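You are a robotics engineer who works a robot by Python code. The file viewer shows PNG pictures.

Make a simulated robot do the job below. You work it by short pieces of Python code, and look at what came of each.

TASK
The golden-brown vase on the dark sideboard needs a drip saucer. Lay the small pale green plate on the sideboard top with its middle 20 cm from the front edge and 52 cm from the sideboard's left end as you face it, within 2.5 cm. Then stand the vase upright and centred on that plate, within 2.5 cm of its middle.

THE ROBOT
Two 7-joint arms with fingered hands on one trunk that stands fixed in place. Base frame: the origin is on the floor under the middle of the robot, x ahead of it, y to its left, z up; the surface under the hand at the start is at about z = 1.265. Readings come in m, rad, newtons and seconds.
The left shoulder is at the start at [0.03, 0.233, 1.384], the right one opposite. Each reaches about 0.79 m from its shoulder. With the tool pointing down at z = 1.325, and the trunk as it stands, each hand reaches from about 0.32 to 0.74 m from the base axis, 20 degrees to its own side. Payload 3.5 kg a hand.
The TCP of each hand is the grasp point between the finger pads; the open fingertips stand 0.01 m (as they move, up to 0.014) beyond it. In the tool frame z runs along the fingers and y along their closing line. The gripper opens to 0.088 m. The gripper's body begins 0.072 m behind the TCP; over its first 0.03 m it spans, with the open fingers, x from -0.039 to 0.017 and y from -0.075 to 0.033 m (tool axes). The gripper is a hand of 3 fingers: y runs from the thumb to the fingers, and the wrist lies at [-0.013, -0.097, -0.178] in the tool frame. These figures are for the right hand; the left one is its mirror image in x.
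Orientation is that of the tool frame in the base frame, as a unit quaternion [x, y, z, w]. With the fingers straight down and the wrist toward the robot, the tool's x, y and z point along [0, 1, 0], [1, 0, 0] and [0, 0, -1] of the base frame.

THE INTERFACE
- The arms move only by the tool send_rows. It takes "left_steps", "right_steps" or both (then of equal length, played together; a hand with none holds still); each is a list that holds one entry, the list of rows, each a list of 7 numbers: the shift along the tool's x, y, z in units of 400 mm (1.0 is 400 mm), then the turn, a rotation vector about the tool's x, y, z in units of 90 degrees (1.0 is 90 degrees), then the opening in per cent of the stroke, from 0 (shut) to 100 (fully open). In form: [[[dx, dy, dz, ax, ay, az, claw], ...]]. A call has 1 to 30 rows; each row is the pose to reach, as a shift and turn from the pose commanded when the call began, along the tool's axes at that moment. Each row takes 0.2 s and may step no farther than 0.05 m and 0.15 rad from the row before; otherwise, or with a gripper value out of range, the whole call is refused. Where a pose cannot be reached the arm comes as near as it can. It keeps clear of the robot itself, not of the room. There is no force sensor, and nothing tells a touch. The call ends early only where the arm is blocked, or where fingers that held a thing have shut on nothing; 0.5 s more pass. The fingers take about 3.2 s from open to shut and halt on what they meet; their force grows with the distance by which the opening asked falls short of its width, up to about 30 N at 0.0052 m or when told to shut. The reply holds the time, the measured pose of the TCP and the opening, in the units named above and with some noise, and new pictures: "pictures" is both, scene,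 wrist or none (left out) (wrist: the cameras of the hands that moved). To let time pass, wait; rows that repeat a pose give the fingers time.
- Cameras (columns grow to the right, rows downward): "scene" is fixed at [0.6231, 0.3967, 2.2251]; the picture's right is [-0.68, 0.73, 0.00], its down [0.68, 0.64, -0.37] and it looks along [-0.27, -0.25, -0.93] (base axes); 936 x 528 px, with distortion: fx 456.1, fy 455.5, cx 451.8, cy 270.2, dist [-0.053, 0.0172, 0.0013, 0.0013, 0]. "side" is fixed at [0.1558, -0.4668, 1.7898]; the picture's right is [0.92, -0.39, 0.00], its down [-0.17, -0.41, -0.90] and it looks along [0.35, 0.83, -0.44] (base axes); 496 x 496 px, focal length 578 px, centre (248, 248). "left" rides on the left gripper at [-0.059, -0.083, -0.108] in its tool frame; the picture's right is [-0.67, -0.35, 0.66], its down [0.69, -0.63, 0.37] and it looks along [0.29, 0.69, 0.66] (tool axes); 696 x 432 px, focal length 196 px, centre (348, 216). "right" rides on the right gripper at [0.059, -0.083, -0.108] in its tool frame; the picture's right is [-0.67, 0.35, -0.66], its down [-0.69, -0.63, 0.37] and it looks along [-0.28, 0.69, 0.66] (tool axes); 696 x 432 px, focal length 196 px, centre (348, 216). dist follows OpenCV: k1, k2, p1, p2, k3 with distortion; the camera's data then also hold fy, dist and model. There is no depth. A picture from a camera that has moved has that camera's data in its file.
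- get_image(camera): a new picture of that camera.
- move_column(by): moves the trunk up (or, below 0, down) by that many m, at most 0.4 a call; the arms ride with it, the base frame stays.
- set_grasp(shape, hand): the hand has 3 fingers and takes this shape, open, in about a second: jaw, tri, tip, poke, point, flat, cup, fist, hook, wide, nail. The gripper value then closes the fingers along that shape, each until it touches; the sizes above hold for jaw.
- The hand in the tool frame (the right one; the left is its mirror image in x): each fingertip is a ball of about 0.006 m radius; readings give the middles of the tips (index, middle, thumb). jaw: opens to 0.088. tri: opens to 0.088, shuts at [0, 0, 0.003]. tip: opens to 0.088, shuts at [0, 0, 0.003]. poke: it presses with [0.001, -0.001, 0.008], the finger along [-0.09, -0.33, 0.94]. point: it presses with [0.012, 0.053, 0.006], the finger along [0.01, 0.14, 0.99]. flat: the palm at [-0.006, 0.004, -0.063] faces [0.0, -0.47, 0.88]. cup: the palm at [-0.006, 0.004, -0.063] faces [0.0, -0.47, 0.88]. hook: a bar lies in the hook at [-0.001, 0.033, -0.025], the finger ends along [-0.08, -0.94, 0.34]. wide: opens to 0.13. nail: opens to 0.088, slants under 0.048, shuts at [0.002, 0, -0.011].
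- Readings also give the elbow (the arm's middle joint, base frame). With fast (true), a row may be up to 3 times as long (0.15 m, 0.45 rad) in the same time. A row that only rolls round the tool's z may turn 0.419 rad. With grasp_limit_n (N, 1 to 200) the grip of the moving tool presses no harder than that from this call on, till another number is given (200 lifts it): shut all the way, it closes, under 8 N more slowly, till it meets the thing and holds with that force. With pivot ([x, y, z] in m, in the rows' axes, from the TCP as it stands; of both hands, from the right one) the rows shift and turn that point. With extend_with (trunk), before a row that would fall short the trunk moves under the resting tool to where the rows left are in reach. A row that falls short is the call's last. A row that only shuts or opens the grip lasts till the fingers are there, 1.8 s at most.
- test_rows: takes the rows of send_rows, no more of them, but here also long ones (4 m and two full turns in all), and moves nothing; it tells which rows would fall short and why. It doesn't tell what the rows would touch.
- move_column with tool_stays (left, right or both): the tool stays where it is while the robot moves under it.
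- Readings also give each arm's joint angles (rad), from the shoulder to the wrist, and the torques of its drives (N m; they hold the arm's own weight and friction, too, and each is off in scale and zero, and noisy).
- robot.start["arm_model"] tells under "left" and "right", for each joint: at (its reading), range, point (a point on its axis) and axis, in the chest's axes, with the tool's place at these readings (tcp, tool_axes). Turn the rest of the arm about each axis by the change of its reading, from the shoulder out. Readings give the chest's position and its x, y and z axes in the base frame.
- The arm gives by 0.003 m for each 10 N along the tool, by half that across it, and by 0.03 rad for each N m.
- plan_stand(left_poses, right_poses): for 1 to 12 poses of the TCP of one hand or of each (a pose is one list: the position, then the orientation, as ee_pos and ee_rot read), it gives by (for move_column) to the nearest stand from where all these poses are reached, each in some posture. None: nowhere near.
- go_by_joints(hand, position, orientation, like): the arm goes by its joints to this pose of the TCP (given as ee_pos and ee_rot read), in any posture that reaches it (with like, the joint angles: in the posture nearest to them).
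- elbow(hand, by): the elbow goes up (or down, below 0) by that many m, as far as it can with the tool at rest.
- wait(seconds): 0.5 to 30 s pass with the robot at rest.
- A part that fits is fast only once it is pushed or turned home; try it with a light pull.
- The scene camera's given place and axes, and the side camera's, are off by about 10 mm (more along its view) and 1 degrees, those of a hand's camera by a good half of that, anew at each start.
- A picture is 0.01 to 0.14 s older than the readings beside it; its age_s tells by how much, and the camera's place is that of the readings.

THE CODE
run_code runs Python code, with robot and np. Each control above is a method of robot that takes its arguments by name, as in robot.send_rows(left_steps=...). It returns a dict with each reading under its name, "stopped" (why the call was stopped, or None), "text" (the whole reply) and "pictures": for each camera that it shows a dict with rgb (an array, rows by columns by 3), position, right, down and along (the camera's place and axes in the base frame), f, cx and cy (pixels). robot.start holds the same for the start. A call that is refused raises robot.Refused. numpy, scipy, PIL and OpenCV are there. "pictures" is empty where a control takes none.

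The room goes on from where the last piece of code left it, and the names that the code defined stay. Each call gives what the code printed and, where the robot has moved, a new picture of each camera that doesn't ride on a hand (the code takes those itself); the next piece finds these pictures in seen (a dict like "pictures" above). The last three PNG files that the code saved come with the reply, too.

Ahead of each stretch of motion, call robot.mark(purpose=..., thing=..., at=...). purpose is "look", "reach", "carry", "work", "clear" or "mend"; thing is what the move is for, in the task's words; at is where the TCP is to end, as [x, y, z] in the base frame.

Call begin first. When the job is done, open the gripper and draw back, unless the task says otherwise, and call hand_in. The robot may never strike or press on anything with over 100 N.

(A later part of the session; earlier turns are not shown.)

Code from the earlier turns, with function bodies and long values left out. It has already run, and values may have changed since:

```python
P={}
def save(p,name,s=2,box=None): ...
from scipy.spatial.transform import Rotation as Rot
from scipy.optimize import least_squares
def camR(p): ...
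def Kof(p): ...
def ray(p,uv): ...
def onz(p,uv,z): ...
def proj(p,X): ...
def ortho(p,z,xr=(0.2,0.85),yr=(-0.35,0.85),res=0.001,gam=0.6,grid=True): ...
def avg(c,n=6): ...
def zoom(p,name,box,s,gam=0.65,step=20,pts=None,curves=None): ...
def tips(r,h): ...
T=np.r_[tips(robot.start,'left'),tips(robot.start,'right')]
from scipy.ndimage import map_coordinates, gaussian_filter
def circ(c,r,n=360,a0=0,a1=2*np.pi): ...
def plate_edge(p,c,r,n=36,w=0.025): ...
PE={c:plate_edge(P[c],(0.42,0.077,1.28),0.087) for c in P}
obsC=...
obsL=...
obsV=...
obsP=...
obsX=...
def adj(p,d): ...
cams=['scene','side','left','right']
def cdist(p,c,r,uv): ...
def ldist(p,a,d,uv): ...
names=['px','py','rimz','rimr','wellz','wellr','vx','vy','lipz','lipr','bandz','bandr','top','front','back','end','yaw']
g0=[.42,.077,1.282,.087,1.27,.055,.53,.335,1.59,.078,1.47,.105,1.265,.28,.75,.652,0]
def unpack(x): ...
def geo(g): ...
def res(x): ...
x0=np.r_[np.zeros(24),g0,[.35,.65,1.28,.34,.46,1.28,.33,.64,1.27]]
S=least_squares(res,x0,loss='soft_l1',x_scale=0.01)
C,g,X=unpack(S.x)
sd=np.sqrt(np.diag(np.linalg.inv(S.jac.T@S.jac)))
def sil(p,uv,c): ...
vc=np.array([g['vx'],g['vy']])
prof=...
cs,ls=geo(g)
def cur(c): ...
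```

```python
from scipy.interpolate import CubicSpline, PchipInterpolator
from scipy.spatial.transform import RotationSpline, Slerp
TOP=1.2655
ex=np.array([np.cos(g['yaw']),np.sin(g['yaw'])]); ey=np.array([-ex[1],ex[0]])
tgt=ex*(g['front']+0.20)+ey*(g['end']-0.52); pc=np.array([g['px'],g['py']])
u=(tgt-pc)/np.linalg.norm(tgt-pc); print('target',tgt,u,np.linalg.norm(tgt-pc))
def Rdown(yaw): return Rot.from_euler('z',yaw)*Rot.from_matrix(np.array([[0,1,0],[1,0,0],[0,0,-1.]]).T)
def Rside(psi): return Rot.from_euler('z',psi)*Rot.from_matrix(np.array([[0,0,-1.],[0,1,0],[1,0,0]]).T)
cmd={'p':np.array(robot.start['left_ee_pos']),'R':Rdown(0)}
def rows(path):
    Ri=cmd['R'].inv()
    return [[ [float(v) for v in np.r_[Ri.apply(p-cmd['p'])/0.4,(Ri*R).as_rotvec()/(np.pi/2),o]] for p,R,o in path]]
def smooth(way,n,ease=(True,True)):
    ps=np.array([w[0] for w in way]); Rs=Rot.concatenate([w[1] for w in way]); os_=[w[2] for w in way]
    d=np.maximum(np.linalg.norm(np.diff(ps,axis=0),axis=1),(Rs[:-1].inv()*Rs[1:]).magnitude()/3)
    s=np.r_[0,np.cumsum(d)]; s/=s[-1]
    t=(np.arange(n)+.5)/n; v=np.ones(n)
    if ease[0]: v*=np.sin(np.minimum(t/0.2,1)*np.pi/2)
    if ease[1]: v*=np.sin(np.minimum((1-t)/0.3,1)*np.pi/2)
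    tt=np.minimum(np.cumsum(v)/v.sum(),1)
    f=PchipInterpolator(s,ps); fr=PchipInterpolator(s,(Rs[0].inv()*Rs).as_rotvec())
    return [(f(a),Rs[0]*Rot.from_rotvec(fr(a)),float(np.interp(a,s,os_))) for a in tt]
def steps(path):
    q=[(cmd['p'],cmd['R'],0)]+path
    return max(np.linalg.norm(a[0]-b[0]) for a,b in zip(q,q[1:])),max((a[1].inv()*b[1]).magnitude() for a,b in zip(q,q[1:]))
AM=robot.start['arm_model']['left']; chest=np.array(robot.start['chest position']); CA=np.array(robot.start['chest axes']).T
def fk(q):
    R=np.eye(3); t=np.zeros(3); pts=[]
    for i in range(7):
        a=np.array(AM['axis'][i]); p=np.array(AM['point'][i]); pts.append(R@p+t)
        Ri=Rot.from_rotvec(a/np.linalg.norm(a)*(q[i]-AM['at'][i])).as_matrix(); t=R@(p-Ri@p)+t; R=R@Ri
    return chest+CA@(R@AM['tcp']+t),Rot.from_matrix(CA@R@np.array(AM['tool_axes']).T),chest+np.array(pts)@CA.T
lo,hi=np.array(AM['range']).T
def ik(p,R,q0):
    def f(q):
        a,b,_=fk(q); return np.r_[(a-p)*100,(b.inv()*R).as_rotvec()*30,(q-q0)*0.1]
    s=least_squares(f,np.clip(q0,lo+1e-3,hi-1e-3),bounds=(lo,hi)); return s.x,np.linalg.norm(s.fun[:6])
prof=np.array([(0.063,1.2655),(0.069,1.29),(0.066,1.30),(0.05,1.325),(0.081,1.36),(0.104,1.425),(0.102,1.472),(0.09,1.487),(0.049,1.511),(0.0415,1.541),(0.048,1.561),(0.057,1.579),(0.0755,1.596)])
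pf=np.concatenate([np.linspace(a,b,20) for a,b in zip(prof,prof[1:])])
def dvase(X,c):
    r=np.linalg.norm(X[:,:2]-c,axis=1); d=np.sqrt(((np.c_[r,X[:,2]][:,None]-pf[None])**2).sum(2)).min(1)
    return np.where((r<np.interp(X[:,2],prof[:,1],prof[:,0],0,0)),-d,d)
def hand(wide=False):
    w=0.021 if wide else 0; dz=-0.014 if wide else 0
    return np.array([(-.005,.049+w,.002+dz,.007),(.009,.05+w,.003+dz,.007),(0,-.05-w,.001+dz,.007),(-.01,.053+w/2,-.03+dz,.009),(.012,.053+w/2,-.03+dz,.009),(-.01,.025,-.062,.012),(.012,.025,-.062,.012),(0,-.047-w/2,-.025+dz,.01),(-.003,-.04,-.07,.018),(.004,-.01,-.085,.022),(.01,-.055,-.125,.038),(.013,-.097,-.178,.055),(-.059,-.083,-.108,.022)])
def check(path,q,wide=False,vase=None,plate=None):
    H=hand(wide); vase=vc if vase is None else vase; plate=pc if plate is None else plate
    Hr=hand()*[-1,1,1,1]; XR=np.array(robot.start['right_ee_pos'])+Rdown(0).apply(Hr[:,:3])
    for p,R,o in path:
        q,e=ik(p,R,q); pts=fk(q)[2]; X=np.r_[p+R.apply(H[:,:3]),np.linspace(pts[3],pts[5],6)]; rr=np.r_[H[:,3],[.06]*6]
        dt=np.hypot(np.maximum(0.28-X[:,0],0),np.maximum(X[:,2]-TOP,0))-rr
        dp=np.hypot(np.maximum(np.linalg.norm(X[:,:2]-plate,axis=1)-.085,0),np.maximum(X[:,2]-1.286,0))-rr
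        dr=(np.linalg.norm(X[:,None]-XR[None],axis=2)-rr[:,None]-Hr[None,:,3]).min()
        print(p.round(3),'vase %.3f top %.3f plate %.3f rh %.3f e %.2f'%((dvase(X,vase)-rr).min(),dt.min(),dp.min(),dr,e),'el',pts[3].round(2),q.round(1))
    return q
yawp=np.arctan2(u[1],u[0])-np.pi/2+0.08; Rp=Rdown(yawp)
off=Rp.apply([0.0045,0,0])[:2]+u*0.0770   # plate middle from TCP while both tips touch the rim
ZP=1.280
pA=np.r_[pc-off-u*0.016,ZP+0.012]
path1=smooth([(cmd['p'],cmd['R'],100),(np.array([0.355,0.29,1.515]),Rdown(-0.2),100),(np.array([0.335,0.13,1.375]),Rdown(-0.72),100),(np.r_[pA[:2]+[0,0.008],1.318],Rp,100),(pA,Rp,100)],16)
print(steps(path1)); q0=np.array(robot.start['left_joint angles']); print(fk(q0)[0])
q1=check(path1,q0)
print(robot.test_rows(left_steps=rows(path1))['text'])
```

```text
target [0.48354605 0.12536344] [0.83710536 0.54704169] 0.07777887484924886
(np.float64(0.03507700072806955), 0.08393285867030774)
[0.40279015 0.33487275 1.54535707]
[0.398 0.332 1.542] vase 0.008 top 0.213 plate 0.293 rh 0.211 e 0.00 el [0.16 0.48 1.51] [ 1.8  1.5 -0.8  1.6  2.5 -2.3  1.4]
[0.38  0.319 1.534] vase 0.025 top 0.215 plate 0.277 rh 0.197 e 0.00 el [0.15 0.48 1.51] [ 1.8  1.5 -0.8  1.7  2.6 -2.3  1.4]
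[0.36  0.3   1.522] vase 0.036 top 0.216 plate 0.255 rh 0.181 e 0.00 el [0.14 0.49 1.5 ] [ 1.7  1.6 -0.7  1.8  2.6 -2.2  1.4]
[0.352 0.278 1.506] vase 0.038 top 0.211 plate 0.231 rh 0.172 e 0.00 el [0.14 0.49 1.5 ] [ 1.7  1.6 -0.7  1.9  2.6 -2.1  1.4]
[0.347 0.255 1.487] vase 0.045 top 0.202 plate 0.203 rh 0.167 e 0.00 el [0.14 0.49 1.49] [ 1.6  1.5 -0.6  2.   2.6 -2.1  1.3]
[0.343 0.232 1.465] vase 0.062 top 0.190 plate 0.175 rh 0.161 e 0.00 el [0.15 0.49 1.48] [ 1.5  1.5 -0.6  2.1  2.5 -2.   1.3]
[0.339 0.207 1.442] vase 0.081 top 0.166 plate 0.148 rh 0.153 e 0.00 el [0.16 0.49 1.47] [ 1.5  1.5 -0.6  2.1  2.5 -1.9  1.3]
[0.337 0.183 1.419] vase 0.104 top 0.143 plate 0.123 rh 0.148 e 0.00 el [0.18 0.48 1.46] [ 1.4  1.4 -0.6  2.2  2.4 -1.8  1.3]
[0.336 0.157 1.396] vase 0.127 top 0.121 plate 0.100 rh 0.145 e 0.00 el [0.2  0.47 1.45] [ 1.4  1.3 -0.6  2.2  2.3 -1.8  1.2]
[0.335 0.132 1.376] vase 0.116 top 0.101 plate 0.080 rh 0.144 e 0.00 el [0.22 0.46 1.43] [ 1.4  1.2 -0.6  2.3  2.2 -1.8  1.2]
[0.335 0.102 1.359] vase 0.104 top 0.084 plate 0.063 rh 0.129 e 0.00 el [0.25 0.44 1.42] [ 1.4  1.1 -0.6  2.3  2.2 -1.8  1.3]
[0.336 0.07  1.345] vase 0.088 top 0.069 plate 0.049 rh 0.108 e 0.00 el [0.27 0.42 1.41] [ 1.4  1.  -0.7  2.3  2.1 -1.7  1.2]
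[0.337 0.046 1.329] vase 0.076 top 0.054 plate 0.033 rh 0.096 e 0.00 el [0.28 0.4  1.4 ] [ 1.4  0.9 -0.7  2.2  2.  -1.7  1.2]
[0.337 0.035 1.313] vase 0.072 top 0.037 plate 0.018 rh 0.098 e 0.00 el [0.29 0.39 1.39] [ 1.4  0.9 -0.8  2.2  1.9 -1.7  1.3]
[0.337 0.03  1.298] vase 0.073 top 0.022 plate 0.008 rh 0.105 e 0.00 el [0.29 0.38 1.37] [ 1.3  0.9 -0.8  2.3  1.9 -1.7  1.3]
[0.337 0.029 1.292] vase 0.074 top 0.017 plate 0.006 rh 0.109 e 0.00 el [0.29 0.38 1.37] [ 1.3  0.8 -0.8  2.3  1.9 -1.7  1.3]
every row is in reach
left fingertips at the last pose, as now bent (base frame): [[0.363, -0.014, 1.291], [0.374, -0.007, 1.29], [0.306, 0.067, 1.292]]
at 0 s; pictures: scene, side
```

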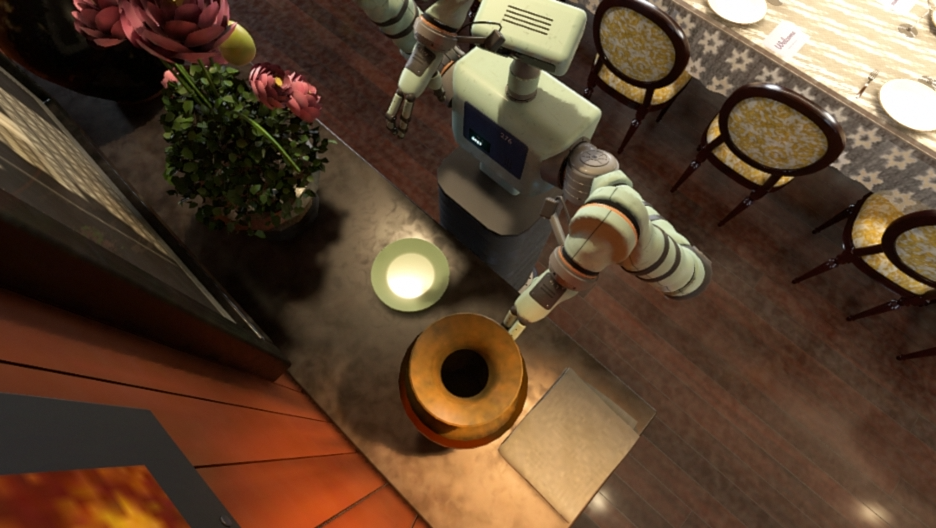

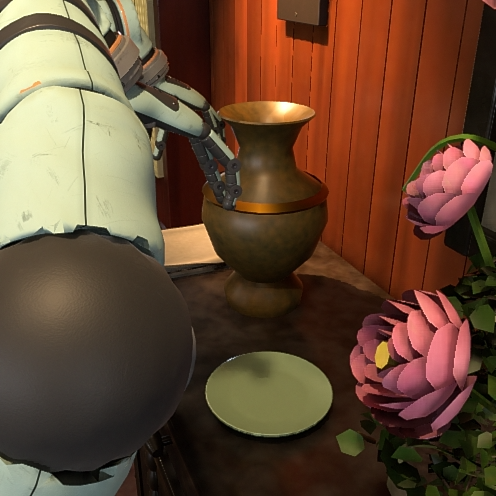

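```python
def Rpush(lean,lean2=0):
    return Rot.from_rotvec(-lean*np.array([-u[1],u[0],0]))*Rdown(yawp)
Rp=Rpush(0.30)
tp=np.array([[-0.0045,0.0488,0.0024],[0.009,0.0496,0.0029],[0,-0.0496,0.0003]])
print(Rp.apply(tp))
mid=Rp.apply(tp[1:].mean(0)); off=mid[:2]+u*0.0770
pA=np.r_[pc-off-u*0.018,ZP+0.012]
path1=smooth([(cmd['p'],cmd['R'],100),(np.array([0.358,0.29,1.515]),Rdown(-0.2),100),(np.array([0.338,0.13,1.375]),Rot.from_rotvec(-0.18*np.array([-u[1],u[0],0]))*Rdown(-0.72),100),(np.r_[pA[:2]+[0,0.008],1.318],Rp,100),(pA,Rp,100)],15)
q1=check(path1,q0); print()
pB=np.r_[pc-off-u*0.006,ZP]; pC=np.r_[tgt-off,ZP]
path2=smooth([(pA,Rp,100),(pB,Rp,100),(pC,Rp,100)],6)
q2=check(path2,q1); print()
psi=np.radians(-25); Rg=Rside(psi); zg=Rg.apply([0,0,1]); pG=np.r_[vc,1.543]
pPre=pG-0.085*zg
sl=Slerp([0,1],Rot.concatenate([Rp,Rg]))
path3=smooth([(pC,Rp,100),(pC+np.r_[-u*0.015,0.035],sl(0.05),100),(np.array([0.385,0.22,1.45]),sl(0.55),100),(np.array([0.385,0.35,1.535]),sl(0.92),100),(pG-0.11*zg,Rg,100)],16)
q3=check(path3,q2,plate=tgt); print()
path4=smooth([path3[-1],(pG+0.008*zg,Rg,100)],6)
q4=check(path4,q3,wide=True,plate=tgt); print()
Rf=Rside(np.radians(-50)); pF=np.r_[tgt,1.557]+Rf.apply([0,0,.008])
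path5=smooth([path4[-1],(path4[-1][0]+[0,0,.045],Rg,100),(pF+[0,0,.03],Rf,100),(pF,Rf,100)],8)
q5=check(path5,q4,vase=tgt,plate=tgt)
allp=path1[2::3]+path2[2::3]+path3[1::2]+path4[2::3]+path5[1::2]
print(robot.test_rows(left_steps=rows(allp)))
```

```text
[[ 0.02693224 -0.04093927 -0.00246591]
 [ 0.03771477 -0.0335568   0.00105207]
 [-0.03014217  0.03936463 -0.00145797]]
[0.398 0.331 1.541] vase 0.009 top 0.213 plate 0.292 rh 0.210 e 0.00 el [0.16 0.48 1.51] [ 1.8  1.5 -0.8  1.6  2.5 -2.3  1.4]
[0.378 0.316 1.532] vase 0.028 top 0.215 plate 0.274 rh 0.195 e 0.00 el [0.15 0.48 1.51] [ 1.7  1.5 -0.7  1.7  2.6 -2.3  1.4]
[0.36  0.294 1.518] vase 0.034 top 0.214 plate 0.249 rh 0.179 e 0.00 el [0.14 0.49 1.5 ] [ 1.7  1.6 -0.7  1.8  2.6 -2.2  1.4]
[0.353 0.27  1.5  ] vase 0.037 top 0.206 plate 0.222 rh 0.170 e 0.00 el [0.14 0.49 1.49] [ 1.6  1.5 -0.7  1.9  2.6 -2.1  1.4]
[0.349 0.246 1.478] vase 0.049 top 0.196 plate 0.192 rh 0.165 e 0.00 el [0.15 0.49 1.48] [ 1.6  1.5 -0.6  2.   2.5 -2.   1.3]
[0.345 0.22  1.454] vase 0.069 top 0.180 plate 0.163 rh 0.151 e 0.00 el [0.16 0.49 1.48] [ 1.5  1.5 -0.6  2.1  2.4 -1.9  1.3]
[0.342 0.194 1.43 ] vase 0.093 top 0.154 plate 0.136 rh 0.141 e 0.00 el [0.18 0.48 1.46] [ 1.5  1.4 -0.6  2.2  2.4 -1.9  1.3]
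[0.34  0.168 1.405] vase 0.120 top 0.130 plate 0.112 rh 0.134 e 0.00 el [0.2  0.47 1.45] [ 1.4  1.3 -0.6  2.3  2.3 -1.9  1.3]
[0.339 0.141 1.383] vase 0.132 top 0.107 plate 0.090 rh 0.131 e 0.00 el [0.22 0.46 1.44] [ 1.4  1.2 -0.6  2.3  2.2 -1.8  1.3]
[0.337 0.111 1.364] vase 0.117 top 0.088 plate 0.070 rh 0.116 e 0.00 el [0.25 0.44 1.44] [ 1.5  1.1 -0.7  2.4  2.1 -1.9  1.3]
[0.336 0.077 1.348] vase 0.096 top 0.073 plate 0.054 rh 0.091 e 0.00 el [0.27 0.41 1.43] [ 1.5  1.  -0.8  2.4  2.  -1.9  1.4]
[0.335 0.049 1.332] vase 0.073 top 0.057 plate 0.038 rh 0.078 e 0.00 el [0.29 0.38 1.43] [ 1.5  0.9 -0.8  2.4  1.9 -1.9  1.4]
[0.335 0.034 1.315] vase 0.063 top 0.040 plate 0.024 rh 0.080 e 0.00 el [0.3  0.36 1.42] [ 1.5  0.8 -0.9  2.4  1.8 -1.9  1.4]
[0.335 0.029 1.298] vase 0.060 top 0.024 plate 0.012 rh 0.090 e 0.00 el [0.3  0.36 1.4 ] [ 1.5  0.8 -0.9  2.4  1.8 -1.9  1.4]
[0.335 0.028 1.292] vase 0.060 top 0.017 plate 0.009 rh 0.095 e 0.00 el [0.31 0.36 1.4 ] [ 1.5  0.8 -0.9  2.4  1.8 -1.9  1.4]

[0.342 0.033 1.281] vase 0.066 top 0.007 plate 0.000 rh 0.107 e 0.00 el [0.3  0.36 1.39] [ 1.4  0.8 -0.9  2.4  1.7 -1.9  1.4]
[0.356 0.042 1.28 ] vase 0.074 top 0.005 plate -0.007 rh 0.115 e 0.00 el [0.3  0.37 1.38] [ 1.4  0.8 -0.9  2.3  1.7 -1.9  1.3]
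[0.371 0.052 1.28 ] vase 0.077 top 0.005 plate -0.007 rh 0.121 e 0.00 el [0.29 0.38 1.37] [ 1.3  0.8 -0.9  2.3  1.7 -1.9  1.2]
[0.388 0.063 1.28 ] vase 0.078 top 0.005 plate -0.007 rh 0.124 e 0.00 el [0.29 0.39 1.36] [ 1.3  0.9 -0.8  2.3  1.7 -1.8  1.1]
[0.407 0.075 1.28 ] vase 0.073 top 0.005 plate -0.007 rh 0.129 e 0.00 el [0.28 0.4  1.35] [ 1.2  0.9 -0.8  2.2  1.7 -1.8  1. ]
[0.415 0.08  1.28 ] vase 0.071 top 0.005 plate -0.007 rh 0.132 e 0.00 el [0.28 0.4  1.35] [ 1.2  0.9 -0.8  2.2  1.7 -1.8  1. ]

[0.41  0.076 1.294] vase 0.072 top 0.018 plate 0.005 rh 0.124 e 0.00 el [0.28 0.4  1.36] [ 1.3  0.9 -0.8  2.2  1.7 -1.8  1. ]
[0.401 0.073 1.323] vase 0.077 top 0.043 plate 0.036 rh 0.118 e 0.00 el [0.28 0.41 1.37] [ 1.3  0.9 -0.7  2.2  1.7 -1.8  1.2]
[0.396 0.081 1.351] vase 0.088 top 0.053 plate 0.057 rh 0.130 e 0.00 el [0.26 0.42 1.38] [ 1.3  1.  -0.6  2.3  1.7 -1.7  1.3]
[0.392 0.099 1.374] vase 0.105 top 0.055 plate 0.076 rh 0.155 e 0.00 el [0.24 0.45 1.37] [ 1.2  1.1 -0.5  2.4  1.6 -1.6  1.4]
[0.389 0.124 1.393] vase 0.113 top 0.060 plate 0.092 rh 0.168 e 0.00 el [0.22 0.47 1.37] [ 1.1  1.2 -0.4  2.4  1.6 -1.6  1.5]
[0.387 0.153 1.41 ] vase 0.082 top 0.070 plate 0.107 rh 0.179 e 0.00 el [0.18 0.49 1.35] [ 0.9  1.2 -0.2  2.4  1.6 -1.5  1.6]
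[0.386 0.182 1.426] vase 0.052 top 0.080 plate 0.124 rh 0.193 e 0.00 el [0.16 0.51 1.33] [ 0.7  1.3  0.   2.5  1.5 -1.5  1.7]
[0.385 0.211 1.443] vase 0.030 top 0.087 plate 0.143 rh 0.207 e 0.00 el [0.14 0.51 1.31] [ 0.6  1.2  0.2  2.5  1.5 -1.5  1.8]
[0.385 0.236 1.462] vase 0.015 top 0.093 plate 0.164 rh 0.220 e 0.00 el [0.13 0.51 1.3 ] [ 0.5  1.2  0.3  2.5  1.5 -1.5  1.9]
[0.385 0.262 1.482] vase 0.013 top 0.098 plate 0.189 rh 0.222 e 0.00 el [0.12 0.51 1.29] [ 0.5  1.2  0.4  2.5  1.4 -1.5  2.1]
[0.385 0.29  1.502] vase 0.022 top 0.102 plate 0.215 rh 0.227 e 0.00 el [0.12 0.52 1.29] [ 0.5  1.2  0.5  2.5  1.4 -1.6  2.2]
[0.385 0.317 1.519] vase 0.035 top 0.105 plate 0.241 rh 0.237 e 0.00 el [0.12 0.52 1.29] [ 0.4  1.2  0.5  2.4  1.4 -1.7  2.4]
[0.385 0.342 1.532] vase 0.048 top 0.108 plate 0.263 rh 0.249 e 0.00 el [0.11 0.52 1.3 ] [ 0.4  1.2  0.6  2.4  1.4 -1.7  2.6]
[0.394 0.361 1.539] vase 0.053 top 0.106 plate 0.277 rh 0.262 e 0.00 el [0.12 0.52 1.3 ] [ 0.5  1.2  0.5  2.4  1.3 -1.8  2.7]
[0.417 0.373 1.542] vase 0.049 top 0.094 plate 0.282 rh 0.275 e 0.00 el [0.13 0.51 1.3 ] [ 0.5  1.2  0.5  2.3  1.2 -1.7  2.8]
[0.425 0.378 1.543] vase 0.048 top 0.090 plate 0.284 rh 0.276 e 0.00 el [0.13 0.51 1.3 ] [ 0.5  1.2  0.4  2.3  1.2 -1.7  2.8]

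[0.438 0.372 1.543] vase 0.054 top 0.082 plate 0.277 rh 0.272 e 0.00 el [0.14 0.51 1.3 ] [ 0.6  1.2  0.4  2.3  1.2 -1.7  2.8]
[0.46  0.362 1.543] vase 0.043 top 0.067 plate 0.270 rh 0.266 e 0.00 el [0.16 0.5  1.31] [ 0.7  1.2  0.2  2.2  1.1 -1.7  2.8]
[0.481 0.352 1.543] vase 0.035 top 0.051 plate 0.258 rh 0.262 e 0.00 el [0.18 0.49 1.31] [ 0.7  1.1  0.1  2.2  1.  -1.7  2.8]
[0.503 0.342 1.543] vase 0.026 top 0.037 plate 0.242 rh 0.260 e 0.00 el [0.19 0.48 1.31] [ 0.8  1.1  0.1  2.1  1.  -1.7  2.8]
[0.523 0.332 1.543] vase 0.010 top 0.024 plate 0.227 rh 0.258 e 0.00 el [0.21 0.47 1.31] [ 0.9  1.1 -0.   2.1  0.9 -1.7  2.8]
[0.532 0.328 1.543] vase 0.001 top 0.019 plate 0.221 rh 0.254 e 0.00 el [0.22 0.47 1.31] [ 0.9  1.  -0.   2.   0.9 -1.7  2.8]

[0.532 0.328 1.57 ] vase 0.081 top 0.026 plate 0.233 rh 0.246 e 0.00 el [0.23 0.46 1.33] [ 1.   1.  -0.1  2.   0.9 -1.7  2.8]
[0.531 0.323 1.588] vase 0.073 top 0.033 plate 0.241 rh 0.236 e 0.00 el [0.23 0.46 1.35] [ 1.   1.  -0.1  2.   1.  -1.7  2.8]
[0.523 0.285 1.588] vase 0.035 top 0.029 plate 0.231 rh 0.214 e 0.00 el [0.24 0.45 1.35] [ 1.1  1.  -0.1  2.   1.  -1.8  2.8]
[0.511 0.225 1.588] vase -0.012 top 0.027 plate 0.212 rh 0.183 e 0.00 el [0.26 0.43 1.35] [ 1.1  0.9 -0.1  2.1  1.1 -1.8  2.8]
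[0.498 0.164 1.588] vase -0.044 top 0.030 plate 0.192 rh 0.146 e 0.00 el [0.28 0.4  1.36] [ 1.2  0.9 -0.2  2.1  1.1 -1.8  2.9]
[0.49  0.124 1.587] vase -0.023 top 0.032 plate 0.177 rh 0.117 e 0.00 el [0.29 0.38 1.36] [ 1.2  0.8 -0.3  2.1  1.1 -1.8  2.9]
[0.489 0.119 1.575] vase -0.015 top 0.023 plate 0.172 rh 0.112 e 0.00 el [0.29 0.38 1.35] [ 1.2  0.8 -0.3  2.1  1.1 -1.8  2.9]
[0.489 0.119 1.557] vase -0.007 top 0.009 plate 0.164 rh 0.113 e 0.00 el [0.29 0.39 1.33] [ 1.2  0.8 -0.3  2.2  1.  -1.8  2.9]
{'stopped': None, 'text': 'every row is in reach\nleft fingertips at the last pose, as now bent (base frame): [[0.527, 0.148, 1.563], [0.529, 0.147, 1.549], [0.451, 0.085, 1.558]]', 'every row is in reach': '', 'left fingertips at the last pose, as now bent (base frame)': [[0.527, 0.148, 1.563], [0.529, 0.147, 1.549], [0.451, 0.085, 1.558]], 'pictures': {}}
at 0 s; pictures: scene, side
```

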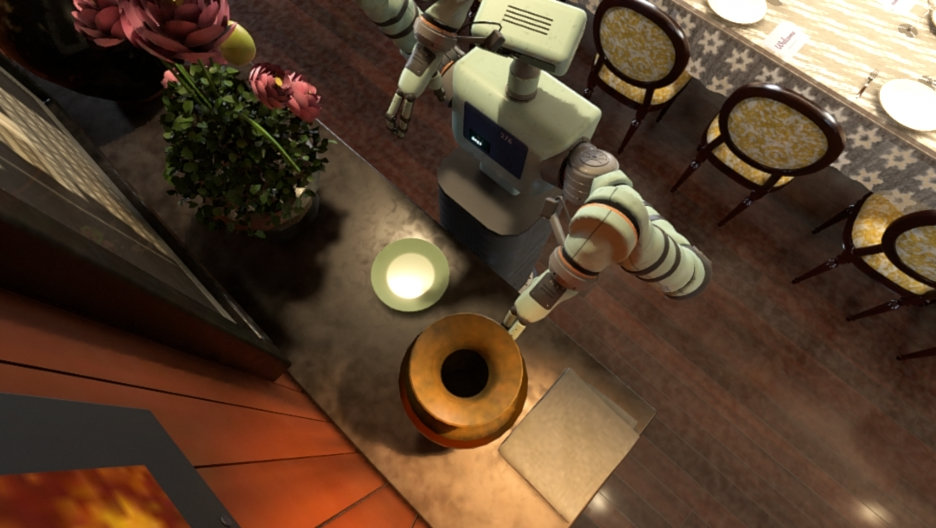

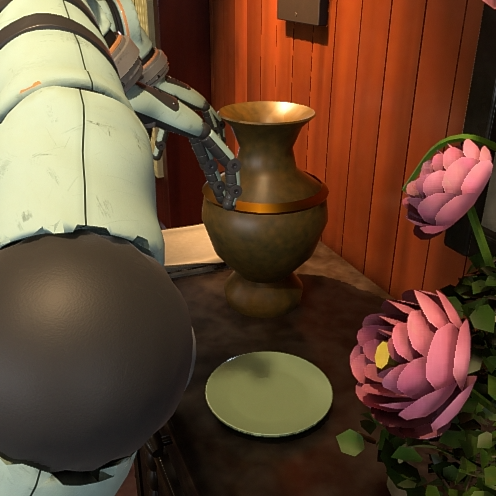

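```python
def tri(obs,CC=None):
    CC=CC or C; A=np.zeros((3,3)); b=np.zeros(3)
    for c,uv in obs:
        d=ray(CC[c],uv)[0]; M=np.eye(3)-np.outer(d,d); A+=M; b+=M@CC[c]['position']
    X=np.linalg.solve(A,b); return X.round(3),[ (proj(CC[c],X)[0]-uv).round(1) for c,uv in obs]
print('flower1 heart',tri([('side',(382,355)),('scene',(279,81)),('right',(451,319))]))
print('flower1',tri([('side',(412,365)),('scene',(272,87))]))
print('flower2',tri([('side',(450,188)),('scene',(303,97))]))
print('leaf',tri([('side',(350,442)),('scene',(330,141))]),tri([('side',(350,442)),('right',(408,344))]))
print('frame corner',tri([('scene',(290,364)),('right',(338,118)),('left',(418,58))]))
AMs=robot.start['arm_model']
def usearm(h):
    global AM,lo,hi
    AM=AMs[h]; lo,hi=np.array(AM['range']).T
usearm('right'); qr0=np.array(robot.start['right_joint angles']); pr0=np.array(robot.start['right_ee_pos'])
au=np.arctan2(u[1],u[0]); lat=np.array([-u[1],u[0],0])
for name,R,o in [('back',Rdown(au),u*(0.05+0.091)),('two',Rot.from_rotvec(-0.3*lat)*Rdown(au+np.pi/2-0.08),u*0.081),('two2',Rot.from_rotvec(-0.2*lat)*Rdown(au-np.pi/2+0.05),u*0.081)]:
    a=np.r_[pc-o-u*.015,ZP]; b=np.r_[tgt-o,ZP]
    pa=smooth([(pr0,Rdown(0),100),(a,R,100)],10,(0,0))+smooth([(a,R,100),(b,R,100)],2,(0,0)); q=qr0; print(name)
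    for i,(p,RR,_) in enumerate(pa):
        q,e=ik(p,RR,q); pts=fk(q)[2]
        if i%2: print(p.round(2),round(e,2),'el',pts[3].round(2),'wr',pts[5].round(2),q.round(1))
usearm('left')
zoom(P['scene'],'a.png',(60,0,460,280),3,step=40)
```

```text
flower1 heart (array([ 0.366, -0.233,  1.57 ]), [array([32.6,  7.7]), array([16.6,  2.8]), array([ 8.9, -1.9])])
flower1 (array([ 0.384, -0.241,  1.571]), [array([34. , -3.4]), array([12.6, -0.1])])
flower2 (array([ 0.421, -0.148,  1.649]), [array([-33.9,   5.1]), array([-15.9,  -1.2])])
leaf (array([ 0.365, -0.179,  1.452]), [array([2., 0.]), array([ 0.8, -0.1])]) (array([ 0.325, -0.221,  1.502]), [array([-7.9,  6. ]), array([ 2.6, -3.9])])
frame corner (array([0.705, 0.104, 1.441]), [array([-0.1,  0.5]), array([-0.1, -0.4]), array([ 0.9, -0.5])])
back
[ 0.28 -0.    1.54] 0.0 el [ 0.2  -0.3   1.63] wr [ 0.19 -0.03  1.71] [ 2.4  0.9 -1.1  1.8 -2.   2.1 -2.5]
[ 0.28 -0.    1.47] 0.0 el [ 0.23 -0.32  1.6 ] wr [ 0.19 -0.04  1.65] [ 2.2  0.9 -1.1  2.  -2.   2.  -2.3]
[ 0.29 -0.    1.41] 0.0 el [ 0.26 -0.33  1.56] wr [ 0.2  -0.05  1.59] [ 2.1  0.9 -1.1  2.2 -2.1  1.9 -2.2]
[ 0.29 -0.    1.34] 0.0 el [ 0.28 -0.34  1.52] wr [ 0.21 -0.06  1.52] [ 1.9  0.9 -1.1  2.3 -2.2  1.8 -2.2]
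[ 0.29 -0.    1.28] 0.0 el [ 0.29 -0.34  1.48] wr [ 0.21 -0.07  1.46] [ 1.8  0.8 -1.2  2.4 -2.4  1.6 -2.2]
[0.37 0.05 1.28] 0.0 el [ 0.31 -0.3   1.47] wr [ 0.29 -0.02  1.46] [ 1.7  0.7 -1.3  2.1 -2.4  1.5 -2.3]
two
[0.29 0.   1.54] 0.0 el [ 0.21 -0.31  1.61] wr [ 0.2  -0.04  1.71] [ 2.3  0.9 -1.1  1.8 -2.   2.  -2.6]
[0.3  0.01 1.47] 0.0 el [ 0.25 -0.34  1.56] wr [ 0.22 -0.07  1.64] [ 2.   0.9 -1.   2.  -1.9  1.7 -2.8]
[0.32 0.02 1.41] 0.16 el [ 0.22 -0.37  1.57] wr [ 0.26 -0.08  1.57] [ 2.1  1.1 -1.4  2.1 -1.6  1.  -3. ]
[0.33 0.02 1.34] 4.66 el [ 0.21 -0.34  1.61] wr [ 0.27 -0.08  1.48] [ 2.3  1.  -1.9  2.3 -1.6  0.4 -3. ]
[0.34 0.03 1.28] 0.0 el [ 0.19 -0.22  1.64] wr [ 0.35 -0.08  1.45] [ 2.6  0.6 -2.5  2.  -2.2 -0.7 -2.2]
[0.42 0.08 1.28] 0.0 el [ 0.23 -0.17  1.6 ] wr [ 0.43 -0.03  1.45] [ 2.5  0.4 -2.4  1.6 -2.2 -0.9 -2. ]
two2
[0.29 0.   1.54] 0.0 el [ 0.19 -0.28  1.64] wr [0.19 0.   1.71] [ 2.5  0.8 -1.3  1.7 -2.1  2.3 -2.3]
[0.3  0.01 1.47] 0.0 el [ 0.22 -0.26  1.62] wr [0.2  0.02 1.65] [ 2.4  0.7 -1.3  1.9 -2.2  2.3 -2. ]
[0.32 0.02 1.41] 0.0 el [ 0.25 -0.24  1.6 ] wr [0.21 0.04 1.58] [ 2.3  0.6 -1.3  1.9 -2.2  2.3 -1.7]
[0.33 0.02 1.34] 0.0 el [ 0.27 -0.22  1.56] wr [0.23 0.06 1.52] [ 2.2  0.5 -1.4  2.  -2.3  2.4 -1.4]
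[0.34 0.03 1.28] 0.0 el [ 0.3  -0.19  1.52] wr [0.24 0.08 1.45] [ 2.   0.4 -1.4  1.9 -2.4  2.4 -1.2]
[0.42 0.08 1.28] 0.0 el [ 0.29 -0.15  1.5 ] wr [0.32 0.13 1.45] [ 2.   0.2 -1.5  1.5 -2.5  2.3 -1.4]
at 0 s; pictures: a.png
```

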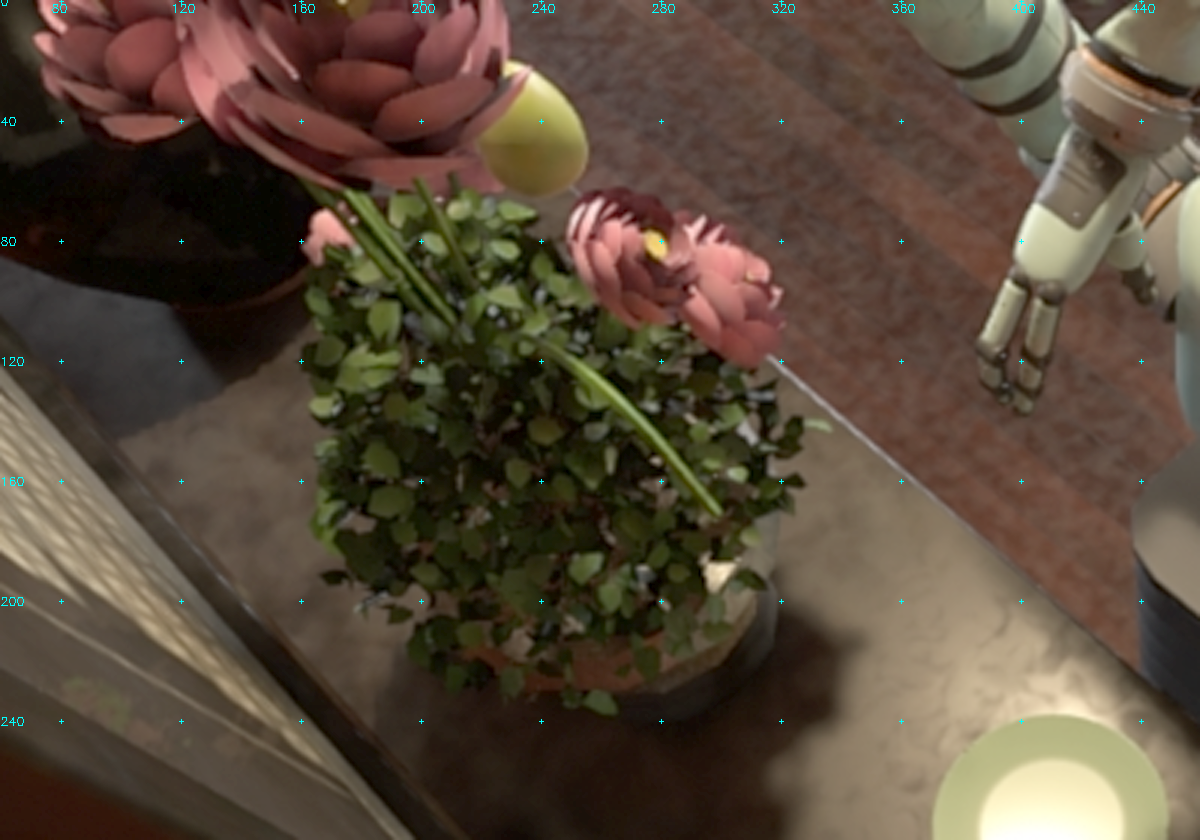

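```python
Rp=Rpush(0.20); ch=Rp.apply(tp[1]-tp[2]); print('chord.u',ch[:2]@u)
mid=Rp.apply(tp[1:].mean(0)); off=mid[:2]+u*0.0770
pA=np.r_[pc-off-u*0.018,ZP+0.012]
path1=smooth([(cmd['p'],cmd['R'],100),(np.array([0.358,0.29,1.515]),Rdown(-0.2),100),(np.array([0.338,0.13,1.375]),Rot.from_rotvec(-0.12*lat)*Rdown(-0.72),100),(np.r_[pA[:2]+[0,0.008],1.318],Rp,100),(pA,Rp,100)],15)
log=[]
def go(path,**k):
    r=robot.send_rows(left_steps=rows(path),**k); log.append(r)
    cmd['p'],cmd['R']=path[-1][0].copy(),path[-1][1]
    print('stopped',r['stopped'],'t',r['time'],'pos',r['left_ee_pos'],'err',(np.array(r['left_ee_pos'])-cmd['p']).round(4),(Rot.from_quat(r['left_ee_rot'])*cmd['R'].inv()).as_rotvec().round(3))
    print('open',r['left_opening'],'elbow',r['left_elbow'],'q',r['left_joint angles'],'tau',r['left_joint torques'],'chest',r['chest position'],'tips',r['left_fingertips'])
    if r['stopped']: print(r['text'])
    return r
robot.mark(purpose='reach',thing='small pale green plate',at=pA.tolist())
r=go(path1[:9]); print(r['text'])
L1=avg('left',3); zoom(L1,'a.png',(0,0,696,432),2,step=0)
```

```text
chord.u 0.017078443281057683
stopped None t 3.0 pos [0.3421, 0.1382, 1.3835] err [ 0.0036 -0.0025  0.0006] [-0.002 -0.001  0.003]
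open 0.0875 elbow [0.2234, 0.4614, 1.4478] q [1.447, 1.253, -0.621, 2.302, 2.192, -1.808, 1.285] tau [6.31, 4.36, 3.82, -2.04, -0.17, 0.07, 0.03] chest [-0.0263, 0.0017, 1.3591] tips [[-0.0045, 0.0488, 0.0024], [0.009, 0.0496, 0.0029], [-0.0001, -0.0496, 0.0003]]
time: 3.0
left_ee_pos: [0.3421, 0.1382, 1.3835]
left_ee_rot: [0.903, 0.426, 0.055, -0.007]
left_opening: 0.0875
left_shape: jaw
left_fingertips: [[-0.0045, 0.0488, 0.0024], [0.009, 0.0496, 0.0029], [-0.0001, -0.0496, 0.0003]]
left_joint angles: [1.447, 1.253, -0.621, 2.302, 2.192, -1.808, 1.285]
left_joint torques: [6.31, 4.36, 3.82, -2.04, -0.17, 0.07, 0.03]
left_elbow: [0.2234, 0.4614, 1.4478]
right_ee_pos: [0.2817, -0.0027, 1.5992]
right_ee_rot: [0.707, 0.708, -0.001, -0.002]
right_opening: 0.0878
right_shape: jaw
right_fingertips: [[0.0062, 0.0488, 0.0022], [-0.0092, 0.0503, 0.0029], [-0.0003, -0.0498, 0.0009]]
right_joint angles: [2.585, 0.812, -1.276, 1.506, -1.997, 2.297, -2.642]
right_joint torques: [5.51, 3.17, 3.43, -4.86, -0.15, -0.18, 0.06]
right_elbow: [0.1564, -0.2743, 1.6609]
left joints allow a turn about the tool's z of: [1.222, -2.094]
trunk travel left (down, up): [-0.434, 0.021]
chest position: [-0.0263, 0.0017, 1.3591]
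chest axes: [[1.0, 0.0, -0.0033], [0.0, 1.0, -0.0006], [0.0033, 0.0006, 1.0]]
at 3 s; pictures: scene, side, a.png
```

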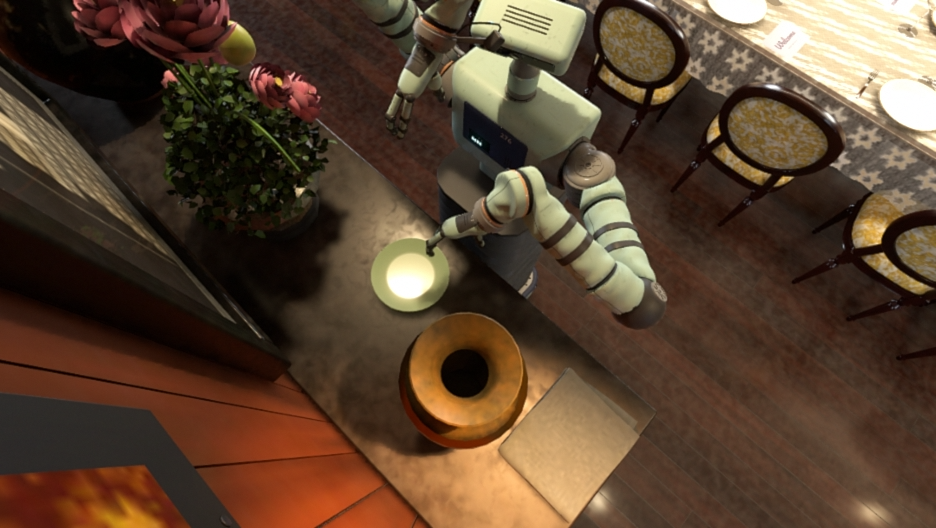

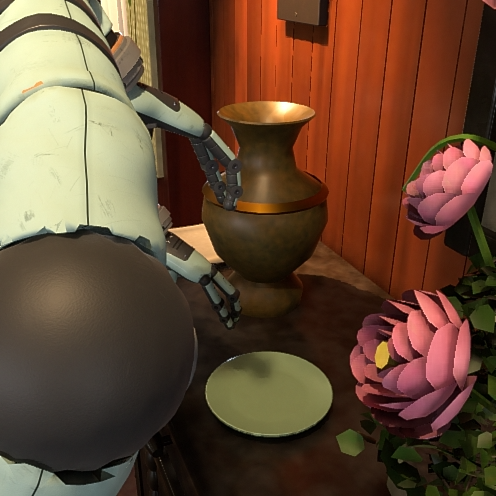

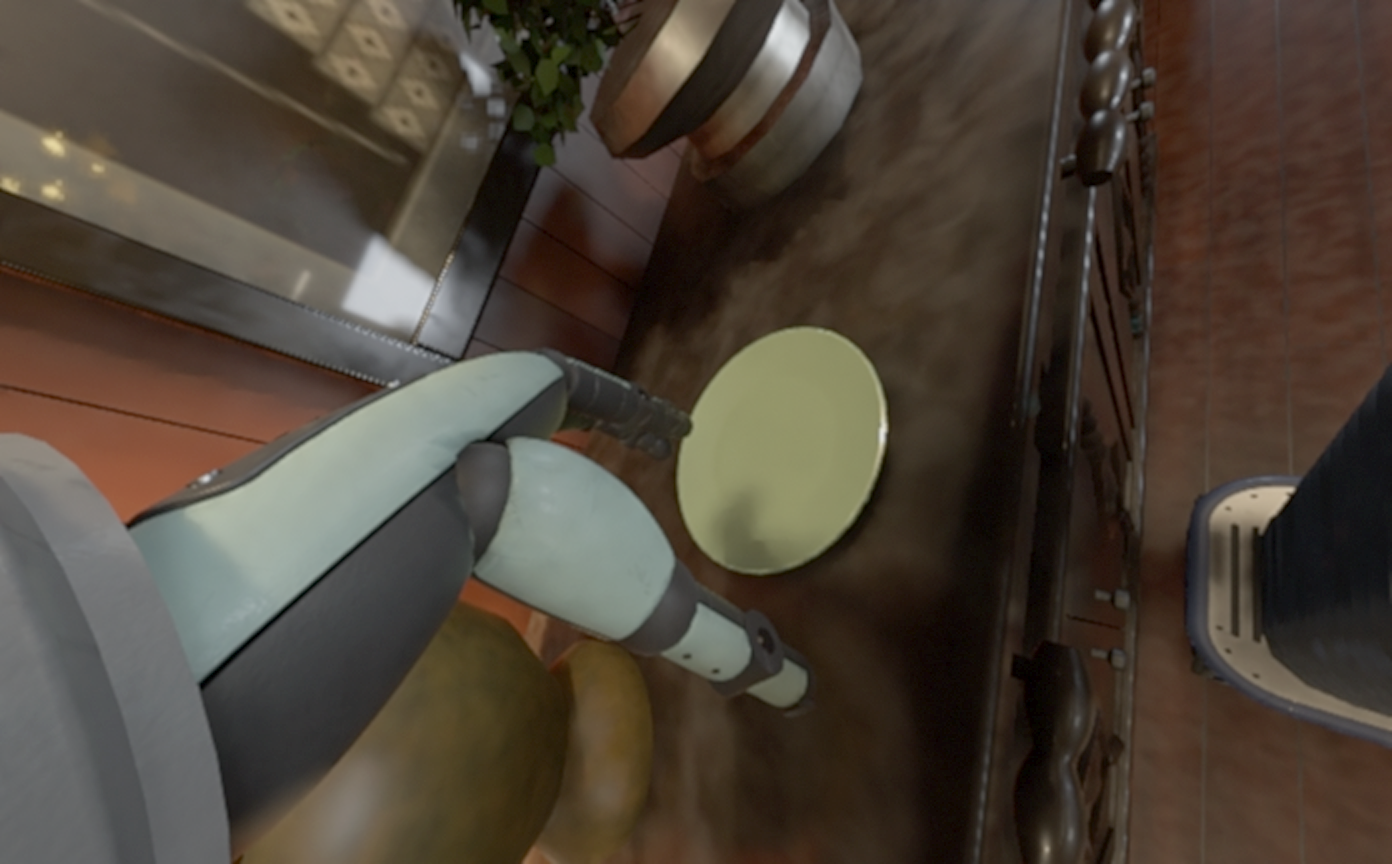

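```python
def handcal(p,c='left',d=None):
    i=cams.index(c); d=S.x[6*i:6*i+6] if d is None else d
    M=camR(p)@camR(P[c]).T
    return adj(p,np.r_[M@d[:3],M@d[3:]])
L1c=handcal(L1); e1=plate_edge(L1c,*cs['rim'],w=0.015)
print(cdist(L1c,*cs['rim'],e1).round(1))
S1=avg('side',3); Sc1=avg('scene',3); R1=avg('right',3); T1=tips(r,'left')
zoom(L1,'a.png',(300,0,600,432),3,curves=[proj(L1c,circ(*cs[k],900)) for k in ['rim','well']]+[proj(L1c,a+np.linspace(-1,1,3000)[:,None]*d) for a,d in ls.values()]+[proj(L1c,circ((*vc,TOP),0.063,600))])
zoom(S1,'b.png',(150,220,330,360),6,pts=proj(C['side'],T1))
zoom(R1,'c.png',(0,0,430,380),3,pts=proj(handcal(R1,'right'),T1))
```

```text
[ 0.7  1.2  1.3  1.3  1.2  1.3  1.5  1.4  1.2  1.1  0.8  0.5  0.1 -0.
 -0.1 -0.3 -0.6 -1.2 -1.4 -1.5 -1.5 -1.6 -1.6 -1.3 -1.  -0.7 -0.4 -0.
  0.1  0.1  0.2  0.5  0.5  0.7  0.9 -0.4]
at 3 s; pictures: a.png, b.png, c.png
```

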